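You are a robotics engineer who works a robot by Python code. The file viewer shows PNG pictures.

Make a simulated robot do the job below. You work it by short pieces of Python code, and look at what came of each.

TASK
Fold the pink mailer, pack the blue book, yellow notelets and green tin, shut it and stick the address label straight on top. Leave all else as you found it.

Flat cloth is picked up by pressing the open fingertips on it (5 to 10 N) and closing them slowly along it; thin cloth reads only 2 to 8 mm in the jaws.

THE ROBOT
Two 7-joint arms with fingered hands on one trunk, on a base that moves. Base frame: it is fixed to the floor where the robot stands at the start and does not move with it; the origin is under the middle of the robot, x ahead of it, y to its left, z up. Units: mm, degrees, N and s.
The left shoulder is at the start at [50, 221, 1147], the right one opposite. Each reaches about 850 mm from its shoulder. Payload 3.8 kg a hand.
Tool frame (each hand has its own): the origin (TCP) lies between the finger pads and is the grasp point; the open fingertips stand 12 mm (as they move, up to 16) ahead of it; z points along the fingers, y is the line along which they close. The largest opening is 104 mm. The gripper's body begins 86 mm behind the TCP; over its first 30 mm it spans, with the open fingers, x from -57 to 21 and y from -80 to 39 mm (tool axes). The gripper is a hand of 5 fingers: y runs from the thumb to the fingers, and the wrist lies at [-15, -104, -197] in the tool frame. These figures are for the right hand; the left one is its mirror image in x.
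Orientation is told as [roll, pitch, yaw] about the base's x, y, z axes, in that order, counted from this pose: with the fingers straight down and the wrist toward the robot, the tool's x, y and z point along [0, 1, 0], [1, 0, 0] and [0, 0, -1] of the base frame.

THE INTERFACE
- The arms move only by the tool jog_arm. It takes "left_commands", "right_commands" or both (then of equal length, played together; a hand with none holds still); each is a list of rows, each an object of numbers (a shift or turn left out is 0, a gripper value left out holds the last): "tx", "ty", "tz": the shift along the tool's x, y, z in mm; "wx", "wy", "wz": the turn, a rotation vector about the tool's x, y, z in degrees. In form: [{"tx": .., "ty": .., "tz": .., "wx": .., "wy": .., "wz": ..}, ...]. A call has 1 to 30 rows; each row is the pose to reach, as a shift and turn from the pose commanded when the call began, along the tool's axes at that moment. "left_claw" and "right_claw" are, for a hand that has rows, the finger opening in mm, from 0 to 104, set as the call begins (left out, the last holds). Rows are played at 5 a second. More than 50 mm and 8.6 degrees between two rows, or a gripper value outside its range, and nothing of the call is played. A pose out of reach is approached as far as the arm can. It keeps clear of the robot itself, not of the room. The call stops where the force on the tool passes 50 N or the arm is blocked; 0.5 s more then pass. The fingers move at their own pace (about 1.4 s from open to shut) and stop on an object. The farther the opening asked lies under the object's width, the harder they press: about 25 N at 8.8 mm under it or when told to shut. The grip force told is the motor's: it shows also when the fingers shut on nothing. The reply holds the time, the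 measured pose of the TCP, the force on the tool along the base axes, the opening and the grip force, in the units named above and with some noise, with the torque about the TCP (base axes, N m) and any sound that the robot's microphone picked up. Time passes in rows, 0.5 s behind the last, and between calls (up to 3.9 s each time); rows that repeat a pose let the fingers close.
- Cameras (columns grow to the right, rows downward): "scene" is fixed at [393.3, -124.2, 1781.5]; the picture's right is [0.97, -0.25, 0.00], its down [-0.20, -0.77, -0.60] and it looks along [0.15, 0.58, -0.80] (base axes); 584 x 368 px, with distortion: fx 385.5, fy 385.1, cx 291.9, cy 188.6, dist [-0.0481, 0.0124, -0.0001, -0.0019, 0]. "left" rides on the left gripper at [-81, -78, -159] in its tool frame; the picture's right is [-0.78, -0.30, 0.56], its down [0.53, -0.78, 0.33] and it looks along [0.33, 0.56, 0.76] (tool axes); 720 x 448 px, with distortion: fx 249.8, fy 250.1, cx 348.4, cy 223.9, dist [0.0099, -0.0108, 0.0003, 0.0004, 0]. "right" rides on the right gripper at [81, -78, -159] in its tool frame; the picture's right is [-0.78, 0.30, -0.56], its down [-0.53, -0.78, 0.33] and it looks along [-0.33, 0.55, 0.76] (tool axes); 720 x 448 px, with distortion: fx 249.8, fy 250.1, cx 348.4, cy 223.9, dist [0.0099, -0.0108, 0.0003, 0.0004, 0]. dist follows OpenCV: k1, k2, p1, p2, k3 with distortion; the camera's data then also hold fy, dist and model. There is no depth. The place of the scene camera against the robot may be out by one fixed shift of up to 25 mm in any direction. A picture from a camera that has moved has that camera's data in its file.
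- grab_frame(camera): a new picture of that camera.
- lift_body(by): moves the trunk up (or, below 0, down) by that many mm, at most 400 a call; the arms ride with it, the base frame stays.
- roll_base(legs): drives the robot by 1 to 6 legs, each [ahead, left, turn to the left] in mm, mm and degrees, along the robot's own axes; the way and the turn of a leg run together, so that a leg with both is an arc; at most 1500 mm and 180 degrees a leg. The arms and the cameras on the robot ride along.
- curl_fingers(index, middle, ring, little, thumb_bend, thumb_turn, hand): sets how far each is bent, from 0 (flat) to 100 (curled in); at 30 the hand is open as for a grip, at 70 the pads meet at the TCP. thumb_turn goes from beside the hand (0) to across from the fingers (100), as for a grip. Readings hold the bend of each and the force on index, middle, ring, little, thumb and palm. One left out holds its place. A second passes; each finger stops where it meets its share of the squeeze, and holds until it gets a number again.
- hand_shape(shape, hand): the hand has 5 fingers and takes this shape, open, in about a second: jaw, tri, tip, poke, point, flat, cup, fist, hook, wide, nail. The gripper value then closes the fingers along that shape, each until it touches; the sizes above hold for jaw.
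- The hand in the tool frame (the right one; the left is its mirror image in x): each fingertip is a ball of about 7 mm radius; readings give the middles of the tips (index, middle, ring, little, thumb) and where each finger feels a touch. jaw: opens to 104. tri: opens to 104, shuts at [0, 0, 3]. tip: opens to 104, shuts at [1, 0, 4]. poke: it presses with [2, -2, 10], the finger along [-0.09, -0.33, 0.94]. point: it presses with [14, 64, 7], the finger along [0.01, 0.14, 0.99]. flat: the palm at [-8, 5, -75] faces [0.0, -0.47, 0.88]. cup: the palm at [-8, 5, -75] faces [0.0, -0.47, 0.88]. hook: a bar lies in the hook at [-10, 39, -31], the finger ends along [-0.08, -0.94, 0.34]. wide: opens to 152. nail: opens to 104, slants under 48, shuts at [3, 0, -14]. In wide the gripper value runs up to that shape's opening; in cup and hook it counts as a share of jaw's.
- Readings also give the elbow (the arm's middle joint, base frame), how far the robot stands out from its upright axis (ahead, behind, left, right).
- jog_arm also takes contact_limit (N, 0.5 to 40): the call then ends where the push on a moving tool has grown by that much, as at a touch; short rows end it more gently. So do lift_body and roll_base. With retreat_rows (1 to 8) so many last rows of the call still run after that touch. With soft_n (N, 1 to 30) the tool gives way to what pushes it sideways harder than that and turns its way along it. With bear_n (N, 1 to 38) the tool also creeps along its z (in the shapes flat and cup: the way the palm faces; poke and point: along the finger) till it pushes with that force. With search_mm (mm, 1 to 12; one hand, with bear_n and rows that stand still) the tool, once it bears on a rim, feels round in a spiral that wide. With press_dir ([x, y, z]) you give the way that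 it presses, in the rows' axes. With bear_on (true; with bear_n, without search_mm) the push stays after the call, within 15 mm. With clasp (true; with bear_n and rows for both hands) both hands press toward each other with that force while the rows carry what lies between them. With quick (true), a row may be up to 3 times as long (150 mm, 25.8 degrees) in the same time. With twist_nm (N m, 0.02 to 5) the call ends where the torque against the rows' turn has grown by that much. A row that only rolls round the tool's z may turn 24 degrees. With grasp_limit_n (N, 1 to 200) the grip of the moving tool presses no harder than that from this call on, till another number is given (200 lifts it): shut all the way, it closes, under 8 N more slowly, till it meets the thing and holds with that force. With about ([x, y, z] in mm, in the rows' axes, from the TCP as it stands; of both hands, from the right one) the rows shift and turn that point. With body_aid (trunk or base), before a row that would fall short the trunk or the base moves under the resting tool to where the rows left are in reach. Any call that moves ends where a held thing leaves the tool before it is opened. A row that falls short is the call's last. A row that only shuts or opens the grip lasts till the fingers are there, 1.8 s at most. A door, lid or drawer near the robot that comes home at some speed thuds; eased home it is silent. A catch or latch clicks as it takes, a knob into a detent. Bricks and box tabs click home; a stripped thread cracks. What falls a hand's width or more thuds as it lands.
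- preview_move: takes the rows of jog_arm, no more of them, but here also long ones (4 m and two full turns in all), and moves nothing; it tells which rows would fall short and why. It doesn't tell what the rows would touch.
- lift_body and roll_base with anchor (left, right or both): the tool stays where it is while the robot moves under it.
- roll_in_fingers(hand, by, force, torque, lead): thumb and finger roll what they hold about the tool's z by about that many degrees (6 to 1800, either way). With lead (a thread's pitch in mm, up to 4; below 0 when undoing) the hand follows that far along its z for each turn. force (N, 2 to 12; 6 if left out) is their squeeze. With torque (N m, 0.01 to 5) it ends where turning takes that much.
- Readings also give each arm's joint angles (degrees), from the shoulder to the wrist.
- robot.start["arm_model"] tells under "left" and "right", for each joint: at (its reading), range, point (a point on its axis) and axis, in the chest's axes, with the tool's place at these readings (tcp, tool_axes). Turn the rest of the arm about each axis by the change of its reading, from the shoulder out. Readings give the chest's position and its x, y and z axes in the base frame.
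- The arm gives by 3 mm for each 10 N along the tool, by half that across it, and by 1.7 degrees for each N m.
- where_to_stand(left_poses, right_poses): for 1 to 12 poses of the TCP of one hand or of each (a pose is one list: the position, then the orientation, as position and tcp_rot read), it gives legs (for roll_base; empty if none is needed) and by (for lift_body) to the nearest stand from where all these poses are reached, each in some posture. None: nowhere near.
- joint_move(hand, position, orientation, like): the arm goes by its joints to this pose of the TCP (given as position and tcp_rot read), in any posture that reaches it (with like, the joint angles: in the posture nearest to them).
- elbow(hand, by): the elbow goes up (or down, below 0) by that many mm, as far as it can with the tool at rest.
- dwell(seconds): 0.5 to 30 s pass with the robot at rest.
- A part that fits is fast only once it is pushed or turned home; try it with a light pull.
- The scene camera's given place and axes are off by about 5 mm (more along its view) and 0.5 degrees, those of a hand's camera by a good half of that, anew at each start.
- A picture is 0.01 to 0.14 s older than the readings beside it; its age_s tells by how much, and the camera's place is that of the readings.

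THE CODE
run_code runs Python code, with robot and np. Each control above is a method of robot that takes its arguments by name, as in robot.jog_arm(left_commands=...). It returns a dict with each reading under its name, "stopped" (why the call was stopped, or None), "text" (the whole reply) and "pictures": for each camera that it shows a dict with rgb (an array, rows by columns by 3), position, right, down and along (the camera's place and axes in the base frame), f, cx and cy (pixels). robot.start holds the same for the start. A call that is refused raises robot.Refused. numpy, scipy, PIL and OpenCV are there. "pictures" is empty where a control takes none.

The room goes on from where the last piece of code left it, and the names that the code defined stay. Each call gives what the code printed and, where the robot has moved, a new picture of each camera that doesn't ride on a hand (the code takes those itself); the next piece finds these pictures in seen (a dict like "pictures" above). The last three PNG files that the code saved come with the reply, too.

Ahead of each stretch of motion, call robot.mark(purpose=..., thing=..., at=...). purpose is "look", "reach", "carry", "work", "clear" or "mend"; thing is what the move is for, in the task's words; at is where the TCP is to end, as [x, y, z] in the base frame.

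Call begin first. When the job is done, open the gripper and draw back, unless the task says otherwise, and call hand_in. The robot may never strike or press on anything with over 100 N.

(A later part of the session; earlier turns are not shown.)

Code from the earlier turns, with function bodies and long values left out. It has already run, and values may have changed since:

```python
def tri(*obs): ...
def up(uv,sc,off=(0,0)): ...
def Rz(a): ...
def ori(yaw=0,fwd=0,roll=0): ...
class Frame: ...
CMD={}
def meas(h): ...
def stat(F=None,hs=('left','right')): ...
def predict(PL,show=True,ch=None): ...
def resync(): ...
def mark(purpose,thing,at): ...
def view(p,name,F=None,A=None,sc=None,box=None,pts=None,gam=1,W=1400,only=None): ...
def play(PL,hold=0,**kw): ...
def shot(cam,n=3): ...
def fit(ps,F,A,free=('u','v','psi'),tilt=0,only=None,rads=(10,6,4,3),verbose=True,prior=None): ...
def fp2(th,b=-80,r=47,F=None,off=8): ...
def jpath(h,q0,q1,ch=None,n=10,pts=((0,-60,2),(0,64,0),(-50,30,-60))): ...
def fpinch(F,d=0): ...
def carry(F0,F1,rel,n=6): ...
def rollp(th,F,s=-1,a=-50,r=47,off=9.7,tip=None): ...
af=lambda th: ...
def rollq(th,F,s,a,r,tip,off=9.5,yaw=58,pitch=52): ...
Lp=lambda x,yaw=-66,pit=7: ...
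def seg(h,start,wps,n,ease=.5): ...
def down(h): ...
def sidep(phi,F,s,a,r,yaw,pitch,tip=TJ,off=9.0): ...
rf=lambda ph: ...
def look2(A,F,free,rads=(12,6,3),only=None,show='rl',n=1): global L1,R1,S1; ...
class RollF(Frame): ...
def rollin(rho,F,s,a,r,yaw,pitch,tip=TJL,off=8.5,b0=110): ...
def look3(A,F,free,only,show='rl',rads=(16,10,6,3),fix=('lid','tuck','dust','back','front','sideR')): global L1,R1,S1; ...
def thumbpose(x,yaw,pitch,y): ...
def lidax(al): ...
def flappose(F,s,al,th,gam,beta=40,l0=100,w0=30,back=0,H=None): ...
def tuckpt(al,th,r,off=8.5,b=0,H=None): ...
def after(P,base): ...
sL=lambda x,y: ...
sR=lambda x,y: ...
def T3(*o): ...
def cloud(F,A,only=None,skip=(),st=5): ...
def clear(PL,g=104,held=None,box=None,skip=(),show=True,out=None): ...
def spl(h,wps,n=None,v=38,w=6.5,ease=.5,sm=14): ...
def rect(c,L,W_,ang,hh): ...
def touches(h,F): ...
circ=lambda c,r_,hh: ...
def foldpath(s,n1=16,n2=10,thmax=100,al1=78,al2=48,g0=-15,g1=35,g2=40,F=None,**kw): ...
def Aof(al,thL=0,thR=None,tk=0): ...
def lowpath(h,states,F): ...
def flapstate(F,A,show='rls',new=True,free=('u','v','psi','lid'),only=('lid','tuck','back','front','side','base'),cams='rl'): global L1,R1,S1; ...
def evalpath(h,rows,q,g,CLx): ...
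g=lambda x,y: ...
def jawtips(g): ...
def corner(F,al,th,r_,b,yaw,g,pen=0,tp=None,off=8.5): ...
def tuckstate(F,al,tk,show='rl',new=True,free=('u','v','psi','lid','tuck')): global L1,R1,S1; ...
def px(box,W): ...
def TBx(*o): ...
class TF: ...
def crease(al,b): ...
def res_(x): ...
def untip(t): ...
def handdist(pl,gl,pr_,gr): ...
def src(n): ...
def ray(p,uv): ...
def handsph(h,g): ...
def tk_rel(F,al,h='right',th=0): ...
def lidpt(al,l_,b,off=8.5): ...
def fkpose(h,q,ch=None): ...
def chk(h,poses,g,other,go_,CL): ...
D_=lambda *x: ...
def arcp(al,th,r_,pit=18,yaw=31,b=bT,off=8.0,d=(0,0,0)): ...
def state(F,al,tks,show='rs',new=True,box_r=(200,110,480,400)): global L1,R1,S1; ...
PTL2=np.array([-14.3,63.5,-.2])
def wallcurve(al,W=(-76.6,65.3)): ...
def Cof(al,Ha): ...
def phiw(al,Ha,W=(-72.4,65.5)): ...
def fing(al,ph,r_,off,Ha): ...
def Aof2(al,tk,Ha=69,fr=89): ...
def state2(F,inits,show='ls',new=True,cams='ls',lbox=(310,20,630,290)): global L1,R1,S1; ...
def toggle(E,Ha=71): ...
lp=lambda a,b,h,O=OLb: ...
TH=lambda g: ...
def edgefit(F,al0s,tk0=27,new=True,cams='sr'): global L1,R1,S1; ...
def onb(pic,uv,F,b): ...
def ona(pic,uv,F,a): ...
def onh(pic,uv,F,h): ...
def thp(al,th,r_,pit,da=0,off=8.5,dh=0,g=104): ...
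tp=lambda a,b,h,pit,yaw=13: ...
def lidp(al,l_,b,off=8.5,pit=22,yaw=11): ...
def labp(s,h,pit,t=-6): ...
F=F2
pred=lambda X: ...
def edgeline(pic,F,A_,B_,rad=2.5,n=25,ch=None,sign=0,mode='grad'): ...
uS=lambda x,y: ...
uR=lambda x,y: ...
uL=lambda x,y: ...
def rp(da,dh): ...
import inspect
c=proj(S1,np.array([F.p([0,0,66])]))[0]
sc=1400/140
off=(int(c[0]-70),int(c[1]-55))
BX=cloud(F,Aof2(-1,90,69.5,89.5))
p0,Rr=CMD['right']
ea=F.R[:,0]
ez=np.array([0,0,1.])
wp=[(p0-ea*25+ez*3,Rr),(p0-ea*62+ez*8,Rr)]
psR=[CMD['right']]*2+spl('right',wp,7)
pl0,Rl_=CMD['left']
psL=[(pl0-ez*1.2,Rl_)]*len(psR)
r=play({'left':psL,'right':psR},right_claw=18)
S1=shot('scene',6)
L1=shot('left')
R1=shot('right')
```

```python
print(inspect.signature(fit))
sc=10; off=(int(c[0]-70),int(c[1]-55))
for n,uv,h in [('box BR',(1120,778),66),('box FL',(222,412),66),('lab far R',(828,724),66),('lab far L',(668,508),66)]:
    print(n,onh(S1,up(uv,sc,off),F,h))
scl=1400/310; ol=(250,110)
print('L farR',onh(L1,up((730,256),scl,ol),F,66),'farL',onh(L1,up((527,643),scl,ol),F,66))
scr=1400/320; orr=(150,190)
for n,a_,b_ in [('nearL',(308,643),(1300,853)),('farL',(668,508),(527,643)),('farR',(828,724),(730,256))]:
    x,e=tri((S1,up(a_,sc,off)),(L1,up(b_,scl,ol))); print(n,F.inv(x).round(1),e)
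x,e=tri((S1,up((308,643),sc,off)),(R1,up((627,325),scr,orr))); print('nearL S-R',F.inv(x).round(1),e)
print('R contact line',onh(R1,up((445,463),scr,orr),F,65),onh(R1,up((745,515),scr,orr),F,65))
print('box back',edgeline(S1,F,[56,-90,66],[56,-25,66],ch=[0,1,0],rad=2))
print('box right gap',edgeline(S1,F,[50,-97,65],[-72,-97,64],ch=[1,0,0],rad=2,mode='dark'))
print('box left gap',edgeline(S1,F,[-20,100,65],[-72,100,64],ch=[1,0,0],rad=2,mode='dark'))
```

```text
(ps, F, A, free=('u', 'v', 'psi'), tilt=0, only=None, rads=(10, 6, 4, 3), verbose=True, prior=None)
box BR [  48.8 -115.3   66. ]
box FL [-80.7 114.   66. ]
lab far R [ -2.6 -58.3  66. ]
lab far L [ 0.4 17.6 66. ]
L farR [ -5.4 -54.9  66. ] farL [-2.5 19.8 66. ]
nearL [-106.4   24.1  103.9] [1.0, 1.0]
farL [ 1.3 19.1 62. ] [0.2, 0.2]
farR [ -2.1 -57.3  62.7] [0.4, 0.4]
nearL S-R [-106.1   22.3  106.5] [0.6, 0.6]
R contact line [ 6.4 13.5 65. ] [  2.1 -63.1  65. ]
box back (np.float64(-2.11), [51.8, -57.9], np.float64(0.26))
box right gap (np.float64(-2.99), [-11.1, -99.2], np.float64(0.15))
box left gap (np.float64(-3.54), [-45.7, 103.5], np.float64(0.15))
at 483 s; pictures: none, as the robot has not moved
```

```python
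print({k:v for k,v in vars(F).items() if k not in('R',)})
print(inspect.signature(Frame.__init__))
Ash=Aof2(-1,90,69.5,89.5)
def sub(F,da,db,dpsi):
    import copy
    G=copy.copy(F); G.o=F.p([da,db,0]); G.R=F.R@Rz(dpsi); return G
G=sub(F,-14.6,1.5,-3.1)
def boxedges(pic,G,hb=66):
    print('back',edgeline(pic,G,[68.5,-92,66],[68.5,-35,66],ch=[0,1,0],rad=1.5))
    print('rgap',edgeline(pic,G,[62,-98,65],[-62,-98,64],ch=[1,0,0],rad=1.5,mode='dark'))
    print('lgap',edgeline(pic,G,[-5,99,65],[-62,99,64],ch=[1,0,0],rad=1.5,mode='dark'))
    print('rbottom',edgeline(pic,G,[62,-108,0],[-62,-108,0],ch=[0,1,0],rad=2))
boxedges(S1,G)
print('lab far',edgeline(S1,G,[14,14,65],[14,-54,65],ch=[0,1,0],rad=1.5))
view(S1,'s.png',F=G,A=Ash,box=(int(c[0]-70),int(c[1]-55),int(c[0]+70),int(c[1]+55)),only=['lid','front','base'])
view(L1,'l.png',F=G,A=Ash,only=['lid','front'])
view(R1,'r.png',F=G,A=Ash,only=['lid','front'],gam=.7)
```

```text
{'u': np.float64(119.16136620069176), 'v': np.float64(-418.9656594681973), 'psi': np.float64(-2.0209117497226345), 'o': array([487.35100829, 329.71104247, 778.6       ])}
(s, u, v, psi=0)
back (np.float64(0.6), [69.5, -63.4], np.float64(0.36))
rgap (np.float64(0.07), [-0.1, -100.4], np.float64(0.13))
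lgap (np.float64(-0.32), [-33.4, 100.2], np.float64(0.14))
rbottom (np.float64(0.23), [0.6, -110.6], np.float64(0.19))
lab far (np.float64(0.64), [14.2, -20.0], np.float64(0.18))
at 483 s; pictures: s.png, l.png, r.png
```

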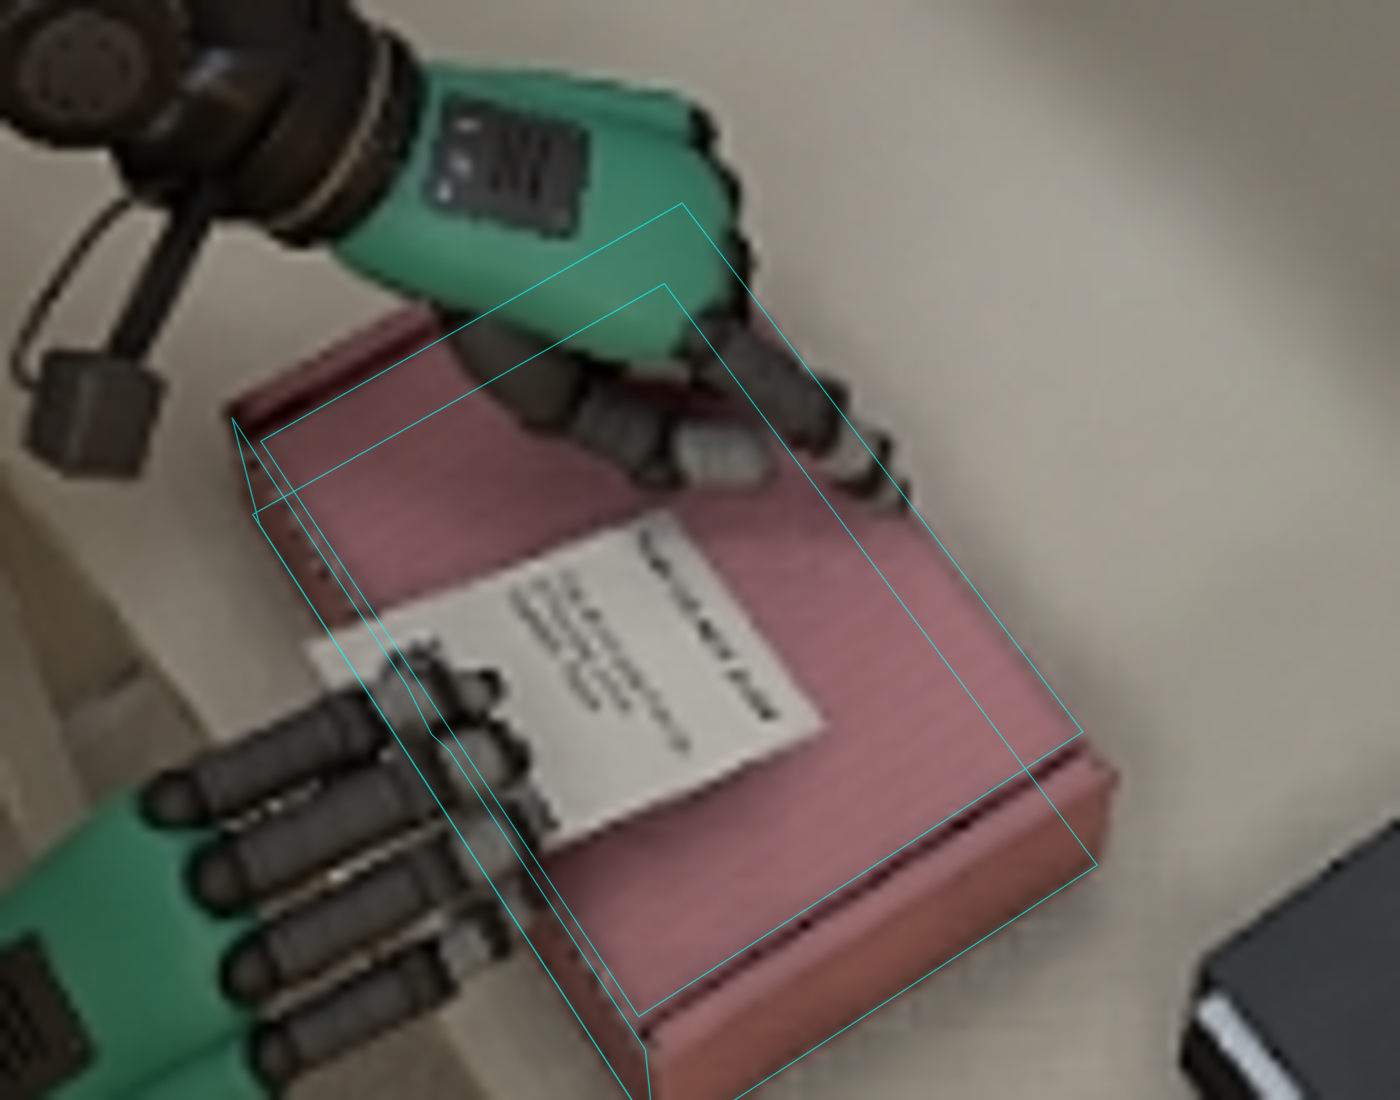

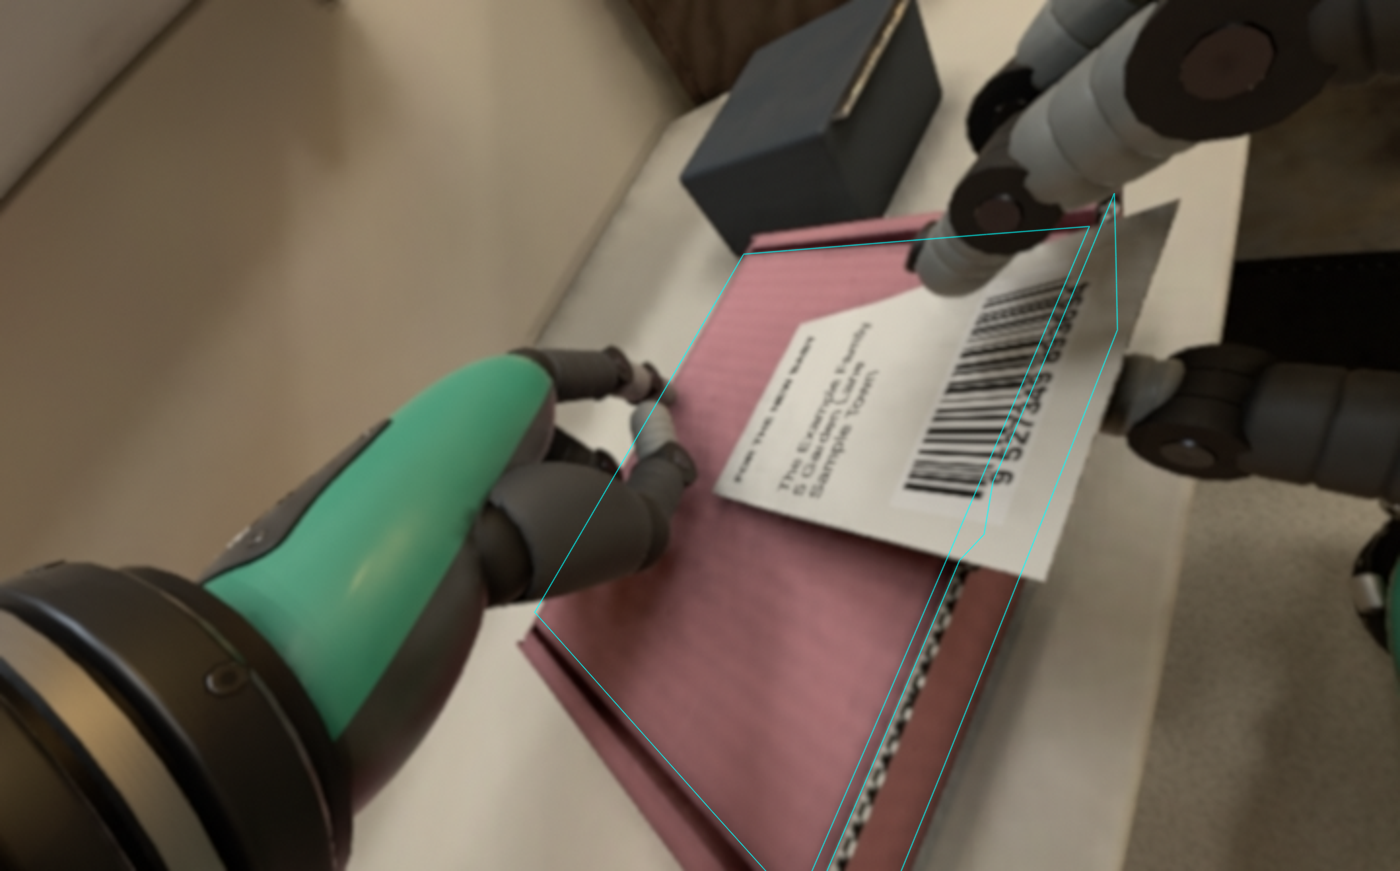

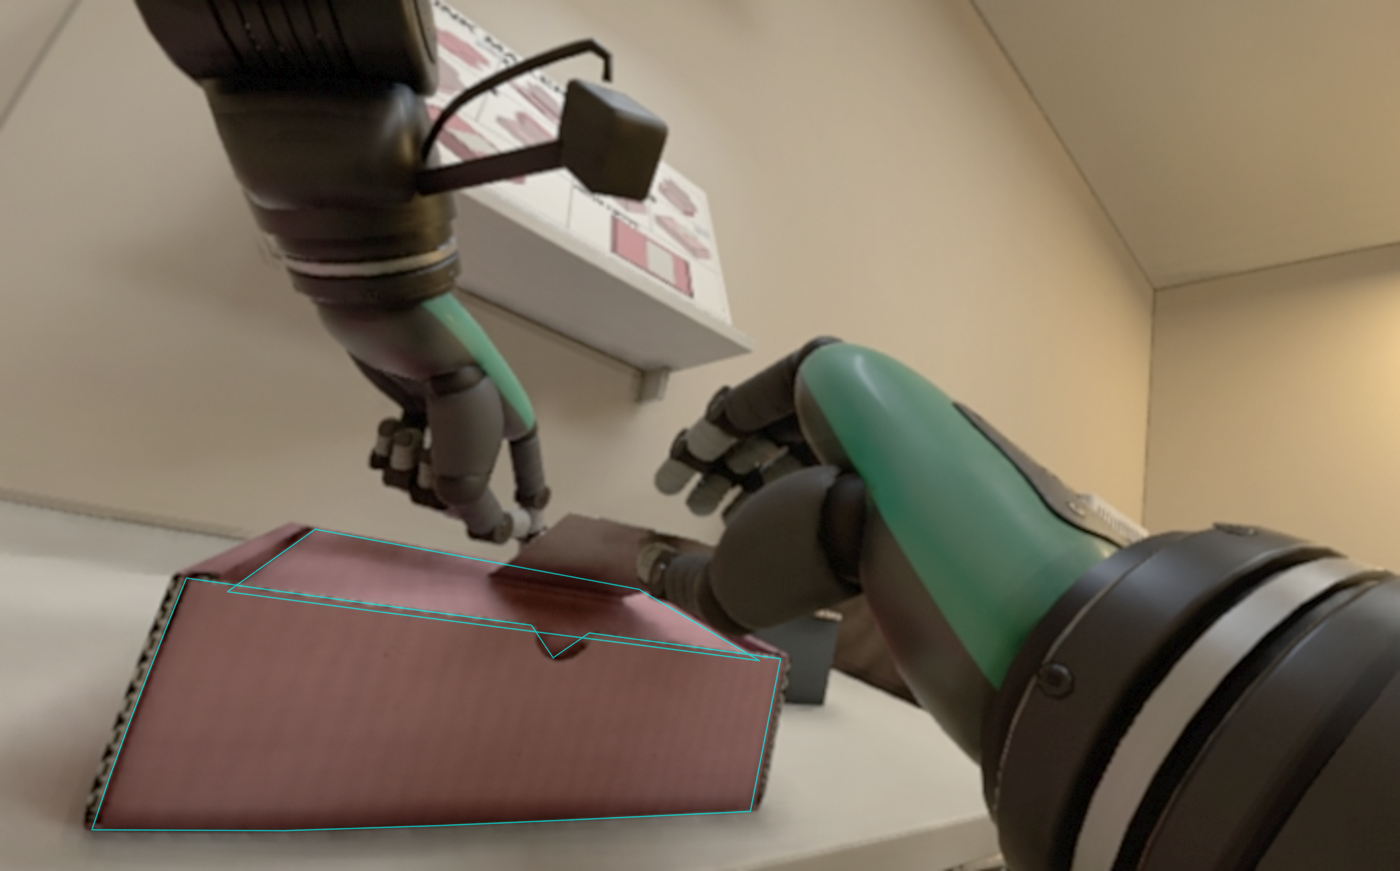

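```python
G=sub(F,-14.2,1.5,-3.1); BX=cloud(G,Ash)
CMD['right']=meas('right'); p0,Rr=CMD['right']
psR=[(p0,Rr)]*3+[(p0+ez*3,Rr),(p0+ez*7,Rr),(p0+ez*9,Rr)]
mark('mend','address label',psR[-1][0])
r=play({'right':psR},right_claw=0,grasp_limit_n=8)
print(r['stopped']); stat(G); touches('right',G)
S1=shot('scene',6); L1=shot('left'); R1=shot('right')
view(S1,'s.png',box=(int(c[0]-70),int(c[1]-55),int(c[0]+70),int(c[1]+55)))
view(L1,'l.png',box=(300,60,640,330)); view(R1,'r.png',box=(150,190,470,380),gam=.7)
```

```text
right off 1.8 mm 0.1 deg, force 0.8
None
t 485.6 base [64.3, -1.7, 41.4] chest [69.4, 5.9, 1151.3]
left tcp [25.4 36.5 60.4] rpy [  0.1 -10.9 -39.2] F [-2.2 -0.1  3.8] gap 96.0 point ff [3.6, 0.0, 0.0, 0.0, 0.0, 0.1]
   idx [ 64.5 -12.8  72.5] thumb [34.5  7.6 92.6] q [ 42  14 -30  88  53 -69 -31] elbT [-265. -214.  140.]
right tcp [-78.6 -30.1 122. ] rpy [ 40.9 -66.7 -41.2] F [ 0.7 -0.4 -0.1] gap 4.9 jaw ff [0.2, 0.1, 0.1, 0.0, 0.7, 0.1]
   idx [-75.1 -24.9 126.3] thumb [-80.3 -27.3 112.9] q [  25   11  -74  100  -90 -103   98] elbT [-196. -744.   86.]
tcp [-78.6 -30.1 122. ]
[-77.8 -27.4 118.5] [1.5 5.9 0.7] 0.7
at 486 s; pictures: scene, s.png, l.png, r.png
```

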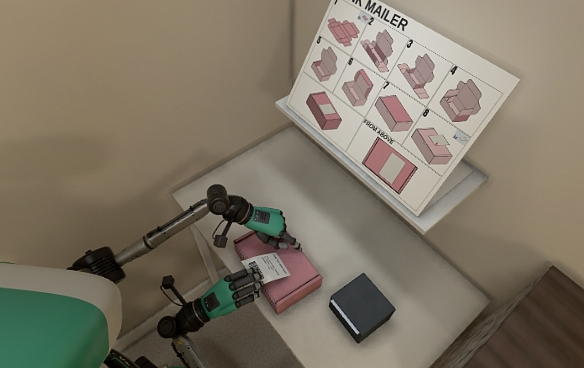

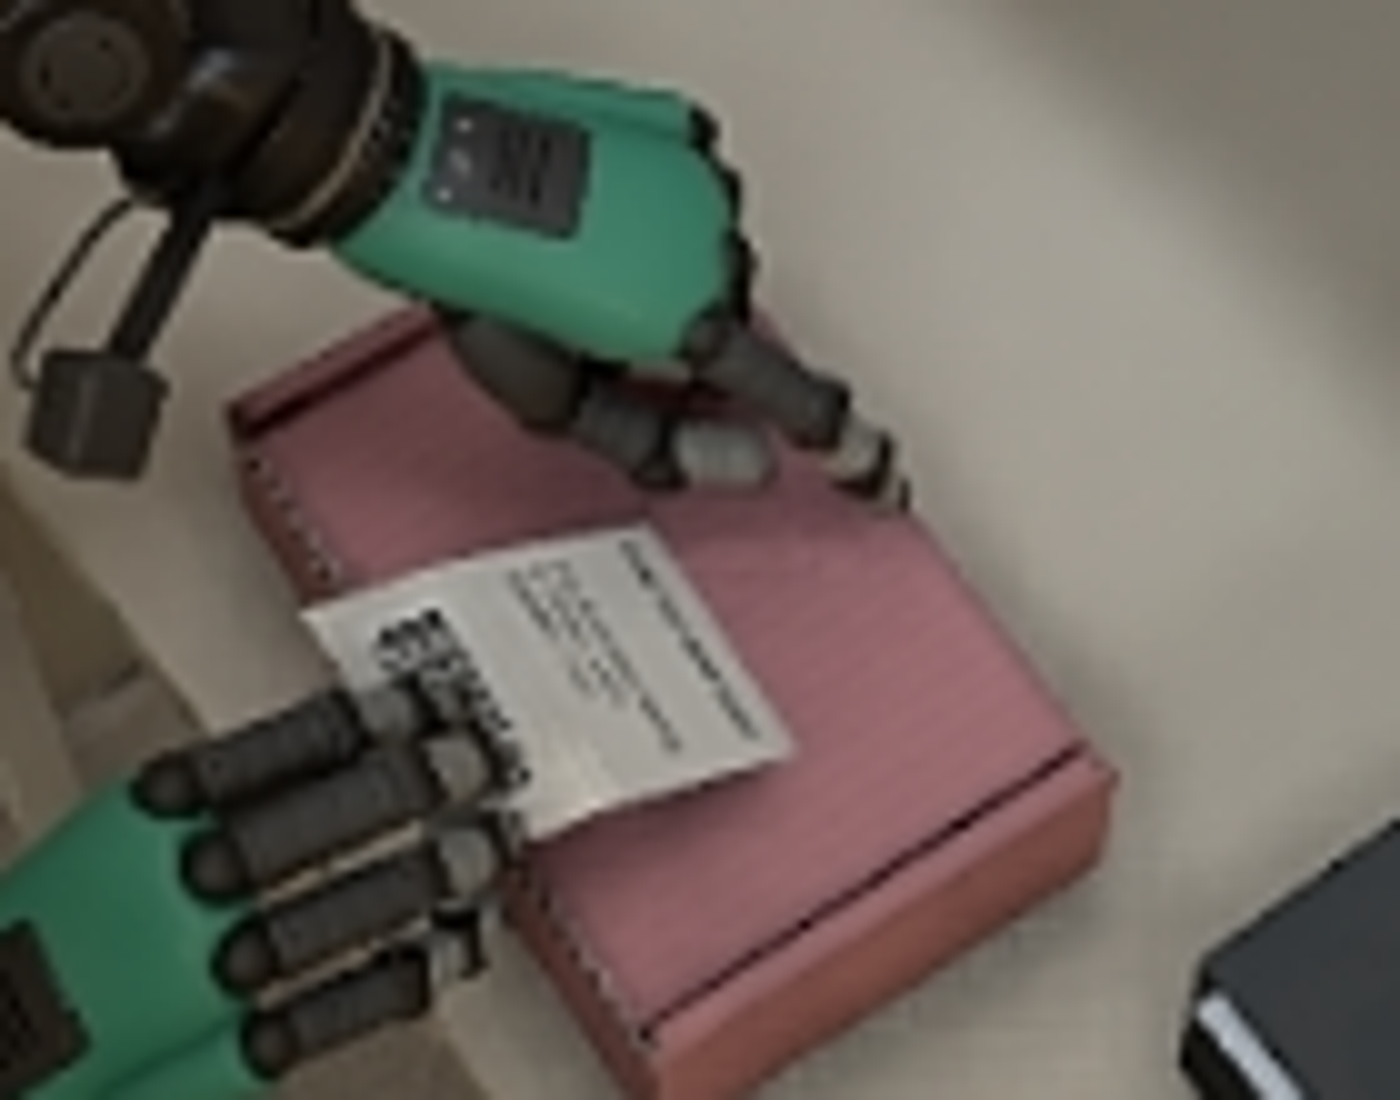

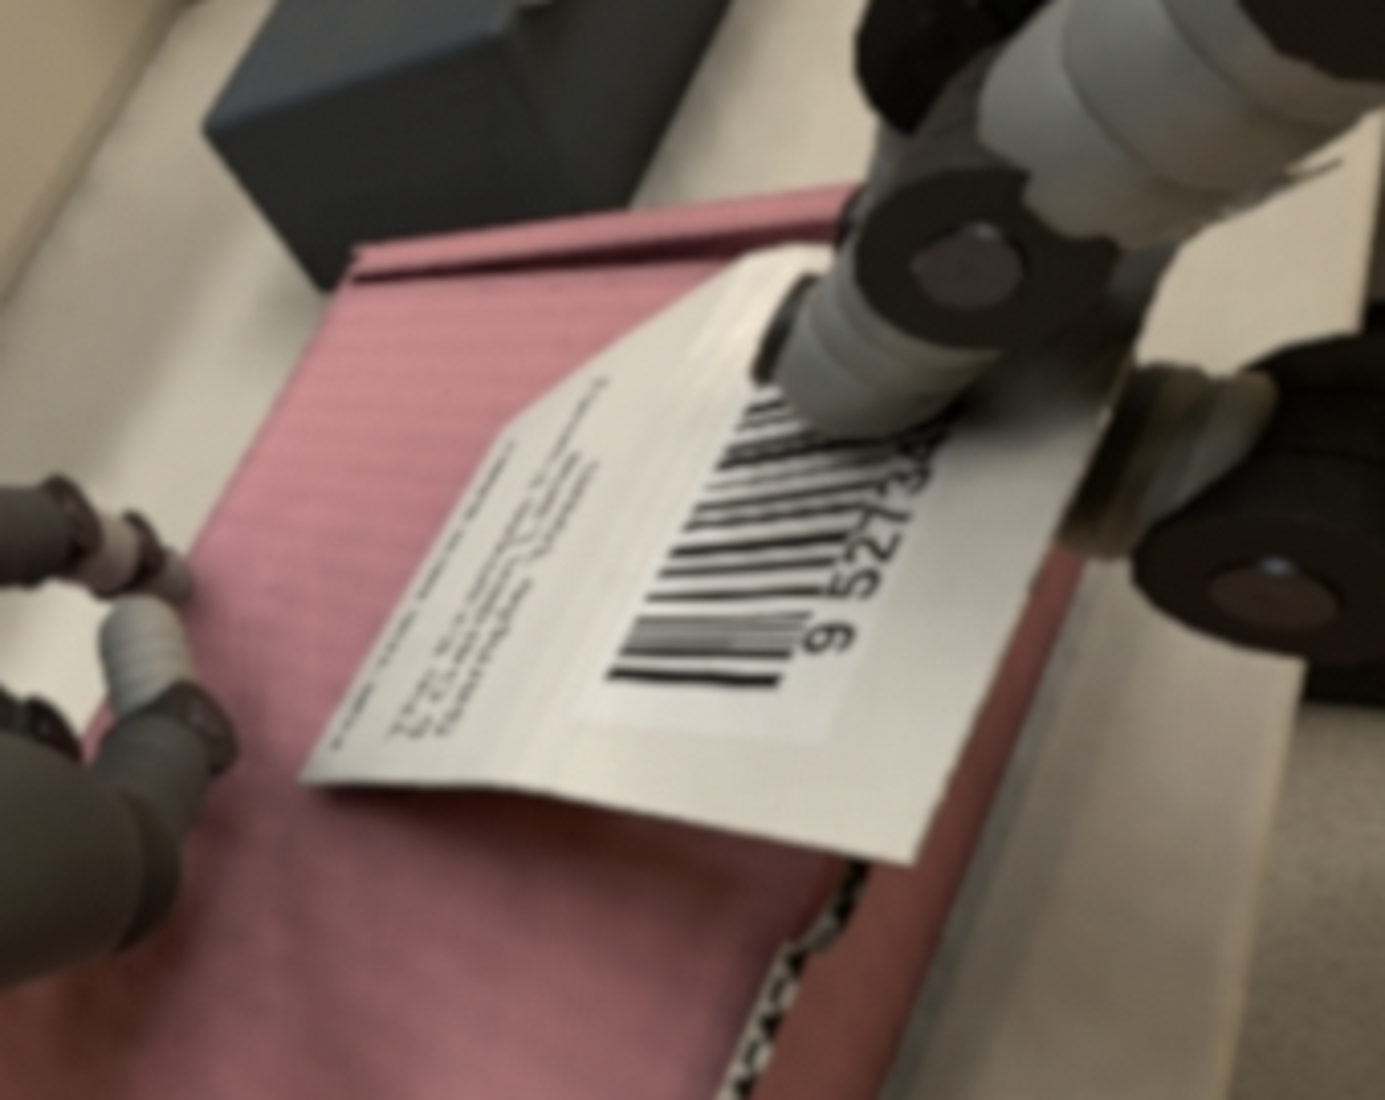

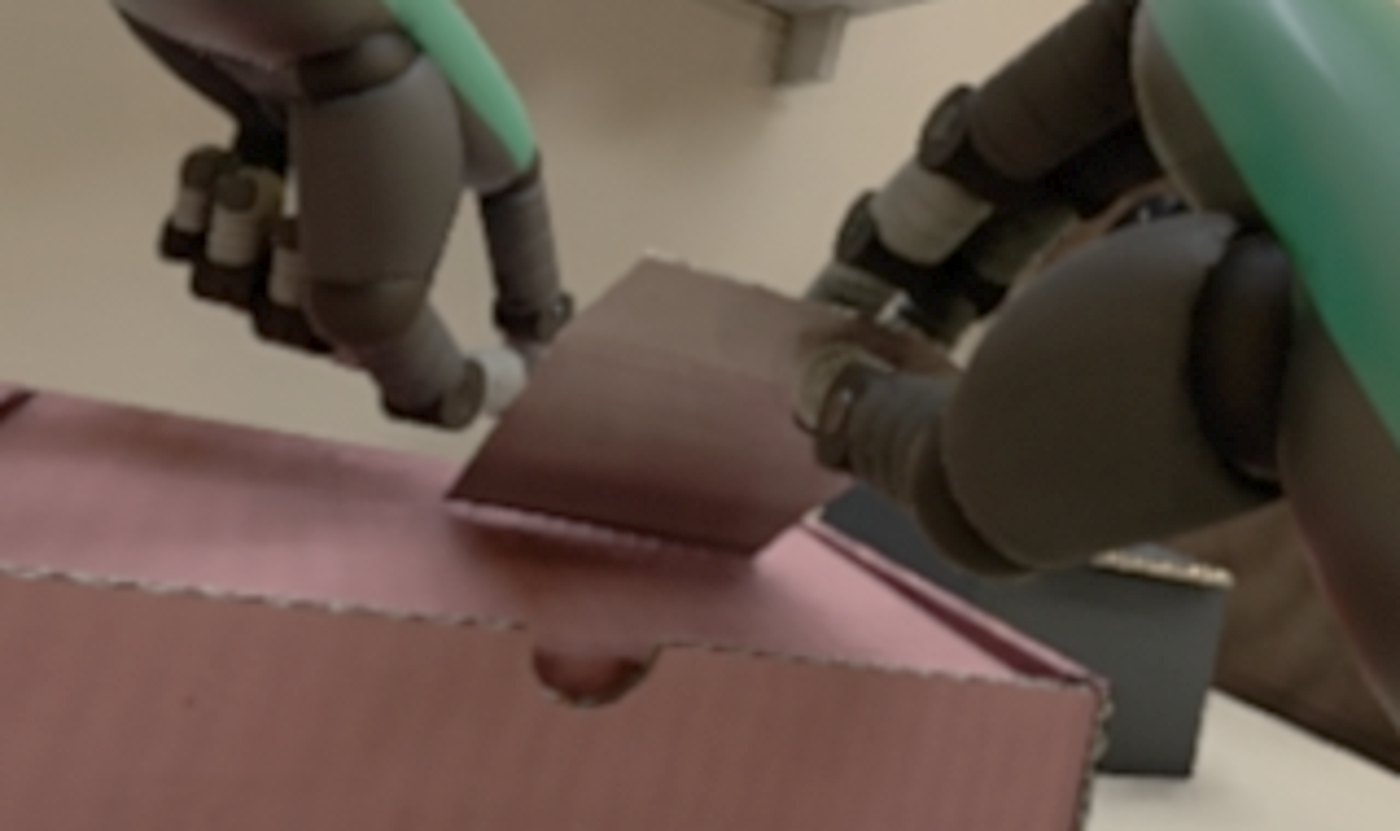

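```python
rr=robot.grab_frame(camera='right'); print([k for k in rr.keys()][:40]); print(rr['text'][:600])
S1=shot('scene',6); L1=shot('left'); R1=shot('right')
sc=10; scl=min(1400/340,1100/270); ol=(300,60)
for n,a_,b_ in [('nearL',(301,613),(914,864)),('farL',(645,523),(299,779)),('farR',(796,755),(497,424))]:
    x,e=tri((S1,up(a_,sc,off)),(L1,up(b_,scl,ol))); print(n,G.inv(x).round(1),e)
for n,a_,b_ in [('nearL',(301,613),(651,256)),('farL',(645,523),(443,496)),('farR',(796,755),(754,555))]:
    x,e=tri((S1,up(a_,sc,off)),(R1,up(b_,scr,orr))); print('SR',n,G.inv(x).round(1),e)
view(S1,'s.png',box=(int(c[0]-70),int(c[1]-55),int(c[0]+70),int(c[1]+55)))
view(L1,'l.png',box=(300,60,640,330)); view(R1,'r.png',box=(150,190,470,380),gam=.7)
```

```text
['stopped', 'text', 'taken', 'pictures']
taken
nearL [-92.9  16.6 123.1] [0.1, 0.1]
farL [ 6.1 16.6 65.4] [0.3, 0.3]
farR [  4.7 -60.1  63.5] [1.0, 1.0]
SR nearL [-93.1  15.8 125.3] [0.1, 0.1]
SR farL [ 5.4 15.1 69.5] [0.3, 0.3]
SR farR [  3.6 -60.7  67.1] [1.4, 1.4]
at 486 s; pictures: s.png, l.png, r.png
```

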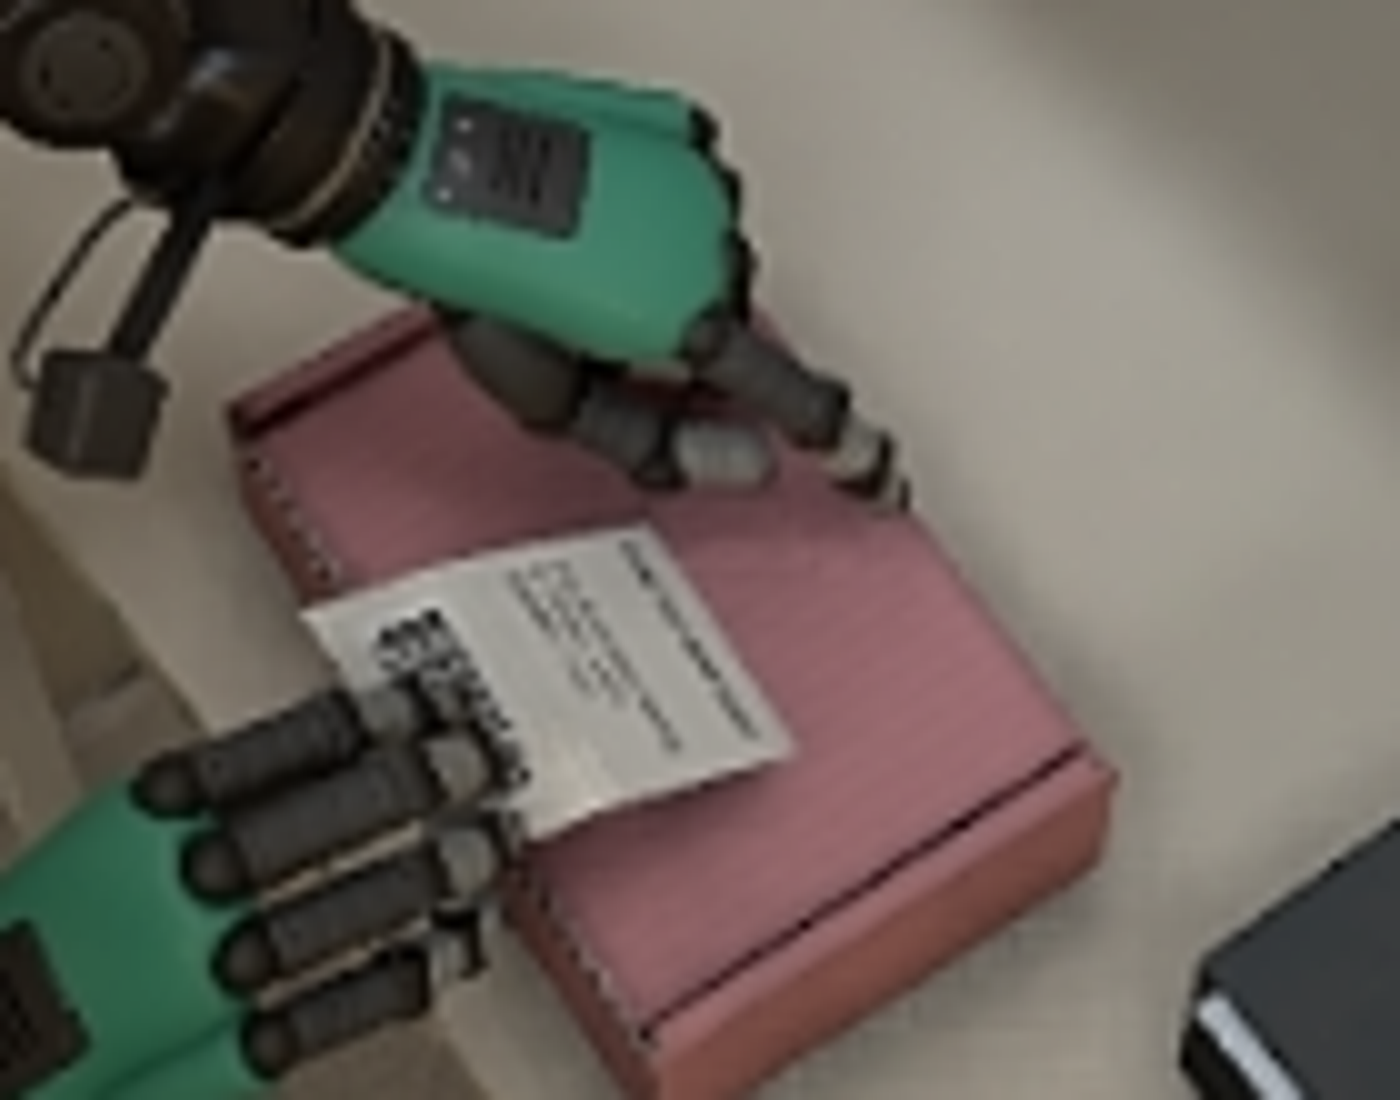

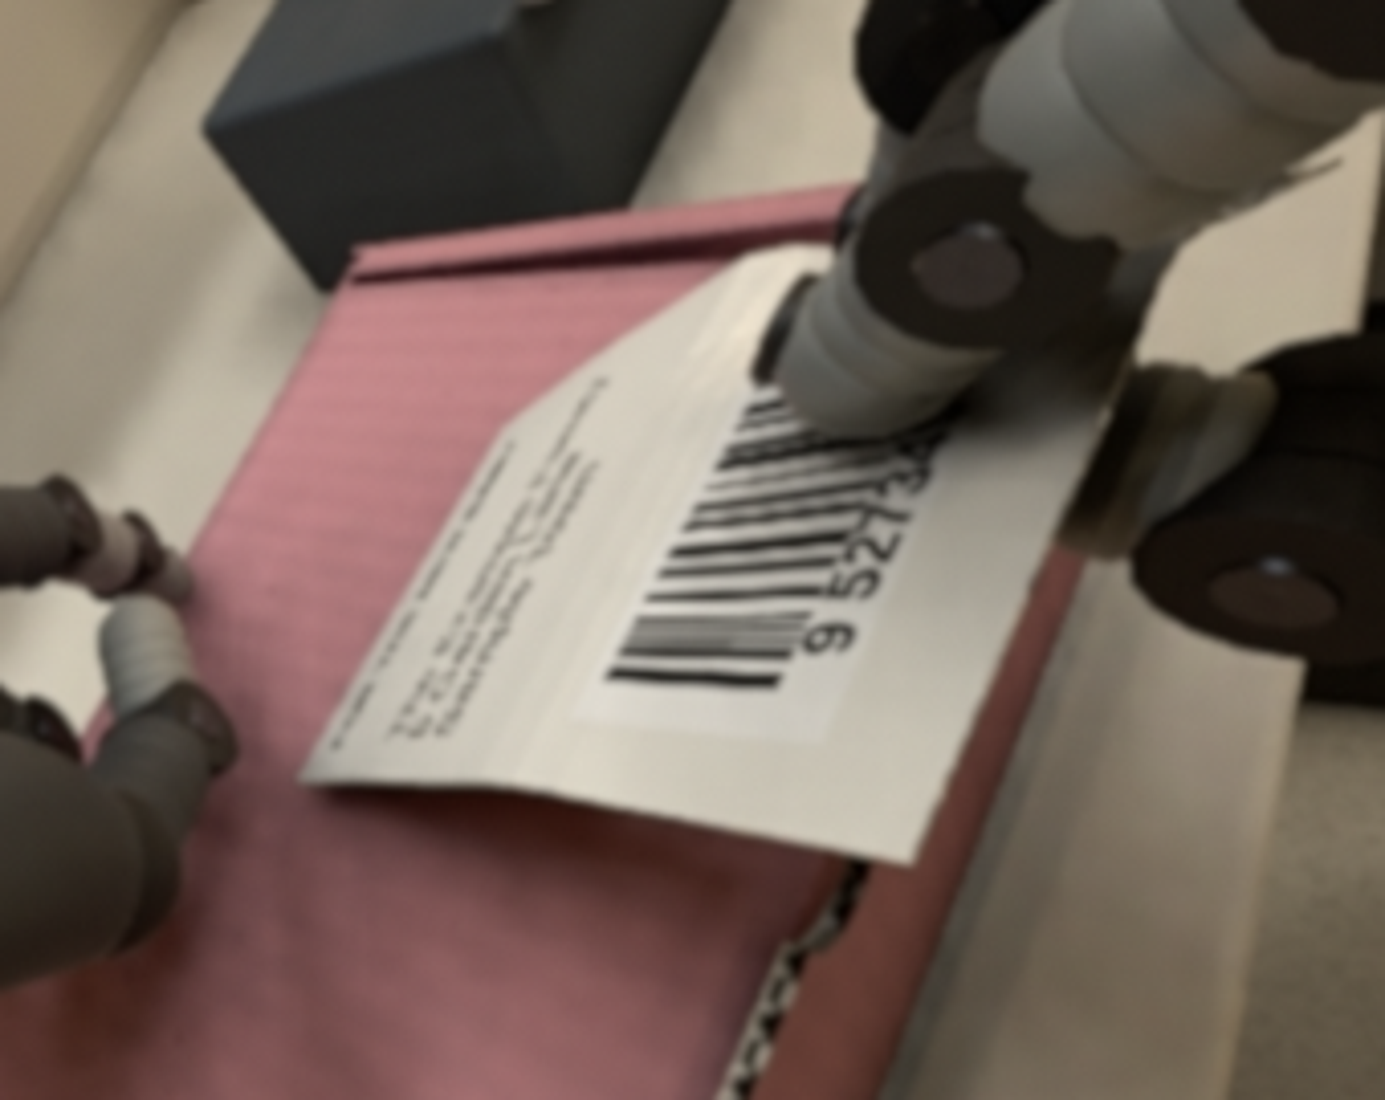

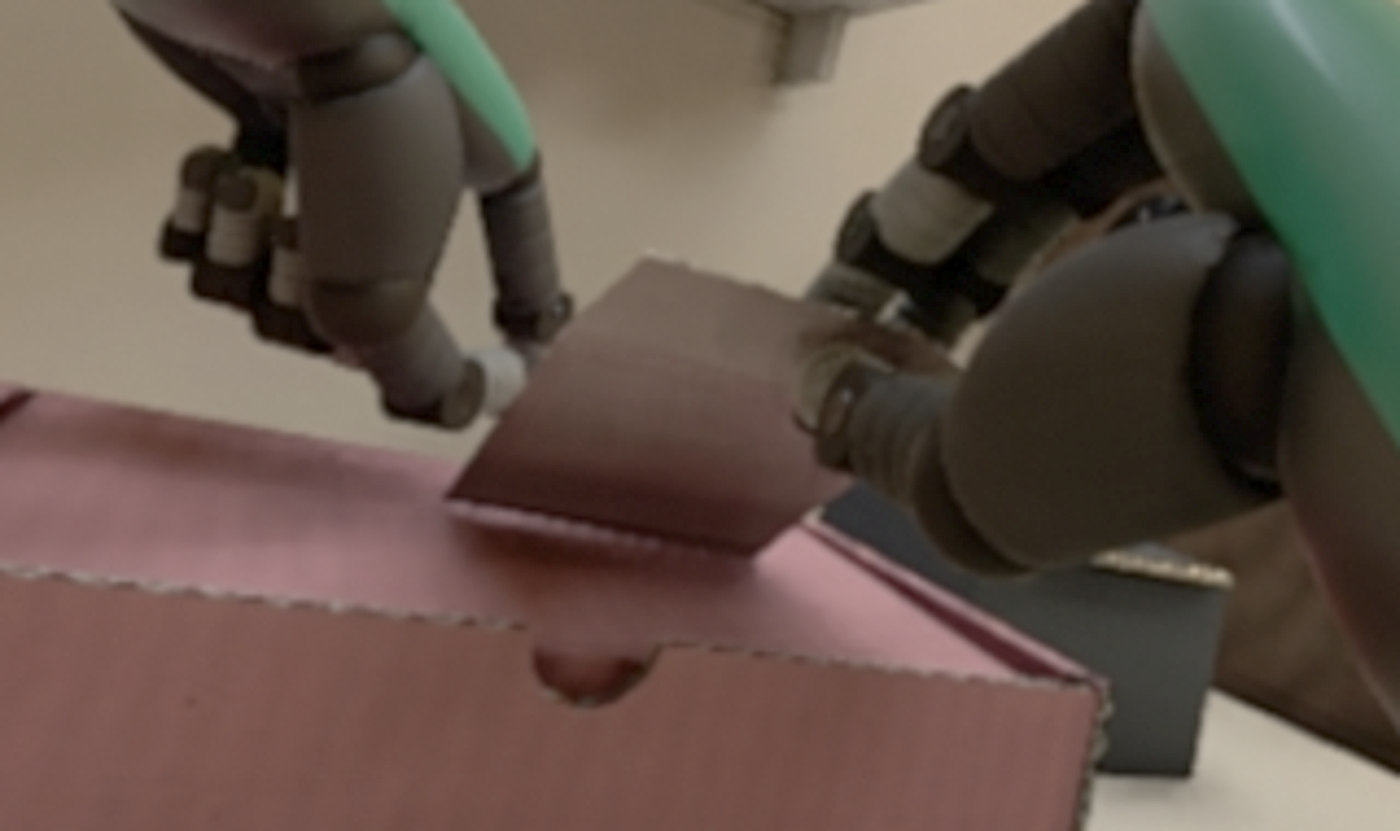

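```python
resync(); p0,Rr=CMD['right']
RL=ori(-55,4)
wR=[(G.p([-76,-29.5,136]),Rr),(G.p([-50,-27,137]),Rr),(G.p([-32,-25.5,126]),Rr),(G.p([-33,-25.5,104]),Rr)]
psR=[CMD['right']]+spl('right',wR,13,sm=8)
RLm=ori(-47,8)
wL=[(CMD['left'][0]+ez*14,CMD['left'][1]),G.pose([66,-12,112],RLm,PTL2),G.pose([60,-13,114],RL,PTL2),G.pose([47,-15,92],RL,PTL2)]
psL=spl('left',wL,14,sm=8)
out=predict({'left':psL,'right':psR})
clear({'left':psL},'pt',box=BX); clear({'right':psR},0,box=BX)
for a_,b_ in zip(psL,psR):
    print(G.inv(a_[0]+a_[1]@np.array(PTL2)).round(),G.inv(a_[0]+a_[1]@np.array([-16.6,30.9,-26.9])).round(),G.inv(b_[0]).round(),handdist(a_,'pt',b_,0))
for x in [(47,-15,73),(25,-10,73),(10,-5,73)]:
    pl=G.pose(x,RL,PTL2); print(x,handdist(pl,'pt',psR[-1],18)); predict({'left':psL+[pl]})
```

```text
pred left 14 rows; err 0.0 q [ 53  12 -32  78  62 -82 -44] elb [-225. -210.  181.] elb v -214.0 -210.0 wr v max -263.0 wr [  86. -264.  277.]
pred right 14 rows; err 0.0 q [ 27  11 -70  93 -86 -99 104] elb [-181. -740.   95.] elb v -744.0 -740.0 wr v max -414.0 wr [-149. -414.   63.]
pred left 14 rows; err 0.0 q [ 53  12 -32  78  62 -82 -44] elb [-225. -210.  181.] elb v -214.0 -210.0 wr v max -263.0 wr [  86. -264.  277.]
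left {'lid': (4, 0, 0)} maxdq 2.0
pred right 14 rows; err 0.0 q [ 27  11 -70  93 -86 -99 104] elb [-181. -740.   95.] elb v -744.0 -740.0 wr v max -414.0 wr [-149. -414.   63.]
right {'front': (14, 13, 20), 'lid': (24, 13, 18)} maxdq 1.0
[ 65. -14.  77.] [35.  8. 97.] [-79. -30. 122.] 46.0
[ 66. -13.  85.] [ 35.   8. 105.] [-77. -30. 124.] 48.0
[ 65. -13.  91.] [ 36.   9. 111.] [-74. -30. 128.] 53.0
[ 65. -13.  96.] [ 37.  10. 117.] [-71. -29. 131.] 57.0
[ 66. -13. 103.] [ 38.  11. 124.] [-66. -29. 133.] 64.0
[ 65. -13. 107.] [ 39.  12. 129.] [-61. -28. 134.] 70.0
[ 65. -12. 111.] [ 39.  13. 133.] [-53. -27. 134.] 70.0
[ 64. -13. 112.] [ 39.  13. 135.] [-47. -27. 132.] 67.0
[ 62. -13. 113.] [ 39.  13. 136.] [-41. -26. 128.] 62.0
[ 59. -13. 111.] [ 37.  13. 135.] [-37. -26. 123.] 58.0
[ 56. -14. 108.] [ 35.  13. 132.] [-35. -26. 117.] 54.0
[ 53. -14. 103.] [ 32.  13. 127.] [-34. -26. 112.] 51.0
[ 50. -15.  96.] [ 28.  12. 121.] [-33. -26. 107.] 47.0
[ 47. -15.  92.] [ 25.  12. 116.] [-33. -25. 104.] 45.0
(47, -15, 73) 49.0
pred left 15 rows; err 0.0 q [ 52  12 -33  77  62 -80 -45] elb [-229. -212.  176.] elb v -214.0 -210.0 wr v max -263.0 wr [  86. -264.  258.]
(25, -10, 73) 34.0
pred left 15 rows; err 0.0 q [ 48  15 -32  83  62 -81 -44] elb [-247. -201.  166.] elb v -214.0 -201.0 wr v max -257.0 wr [  64. -257.  258.]
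(10, -5, 73) 25.0
pred left 15 rows; err 0.0 q [ 46  17 -31  87  63 -82 -43] elb [-259. -193.  160.] elb v -214.0 -193.0 wr v max -251.0 wr [  50. -251.  258.]
at 486 s; pictures: none, as the robot has not moved
```

```python
psR2=[CMD['right']]+psR; psL2=spl('left',wL,15,sm=8)
mark('mend','address label',psR2[-1][0])
r=play({'left':psL2,'right':psR2})
print(r['stopped']); stat(G); touches('right',G)
S1=shot('scene',6); L1=shot('left'); R1=shot('right')
boxedges(S1,G)
view(S1,'s.png',box=(int(c[0]-70),int(c[1]-55),int(c[0]+70),int(c[1]+55)))
view(L1,'l.png',box=(250,100,560,340)); view(R1,'r.png',box=(150,190,470,380),gam=.7)
```

```text
left off 2.7 mm 0.9 deg, force 0.8
None
t 489.1 base [64.2, -1.7, 41.4] chest [69.8, 6.2, 1151.3]
left tcp [22.1 45.1 84.7] rpy [ -0.4  -3.2 -54.7] F [-0.  -0.6 -0.5] gap 0.0 point ff [0.0, 0.0, 0.0, 0.0, 0.1, 0.0]
   idx [ 47.2 -13.7  88.6] thumb [ 25.7  11.7 113.4] q [ 54  13 -34  78  63 -81 -43] elbT [-223. -207.  184.]
right tcp [-33.9 -25.5 103.2] rpy [ 40.7 -66.8 -41.2] F [-0.  -0.3  0.2] gap 4.9 jaw ff [0.4, 0.2, 0.0, 0.0, 0.7, 0.1]
   idx [-30.3 -20.3 107.4] thumb [-35.6 -22.7  94.1] q [ 27  11 -70  93 -87 -99 104] elbT [-182. -740.   96.]
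tcp [-33.9 -25.5 103.2]
[-33.3 -22.4  99.3] [1.8 5.4 0.6] 0.7
back (np.float64(4.57), [68.3, -63.5], np.float64(1.45))
rgap (np.float64(0.06), [-0.1, -100.4], np.float64(0.14))
lgap (np.float64(-0.11), [-33.4, 100.3], np.float64(0.1))
rbottom (np.float64(0.25), [2.4, -110.7], np.float64(0.17))
at 489 s; pictures: scene, s.png, l.png, r.png
```

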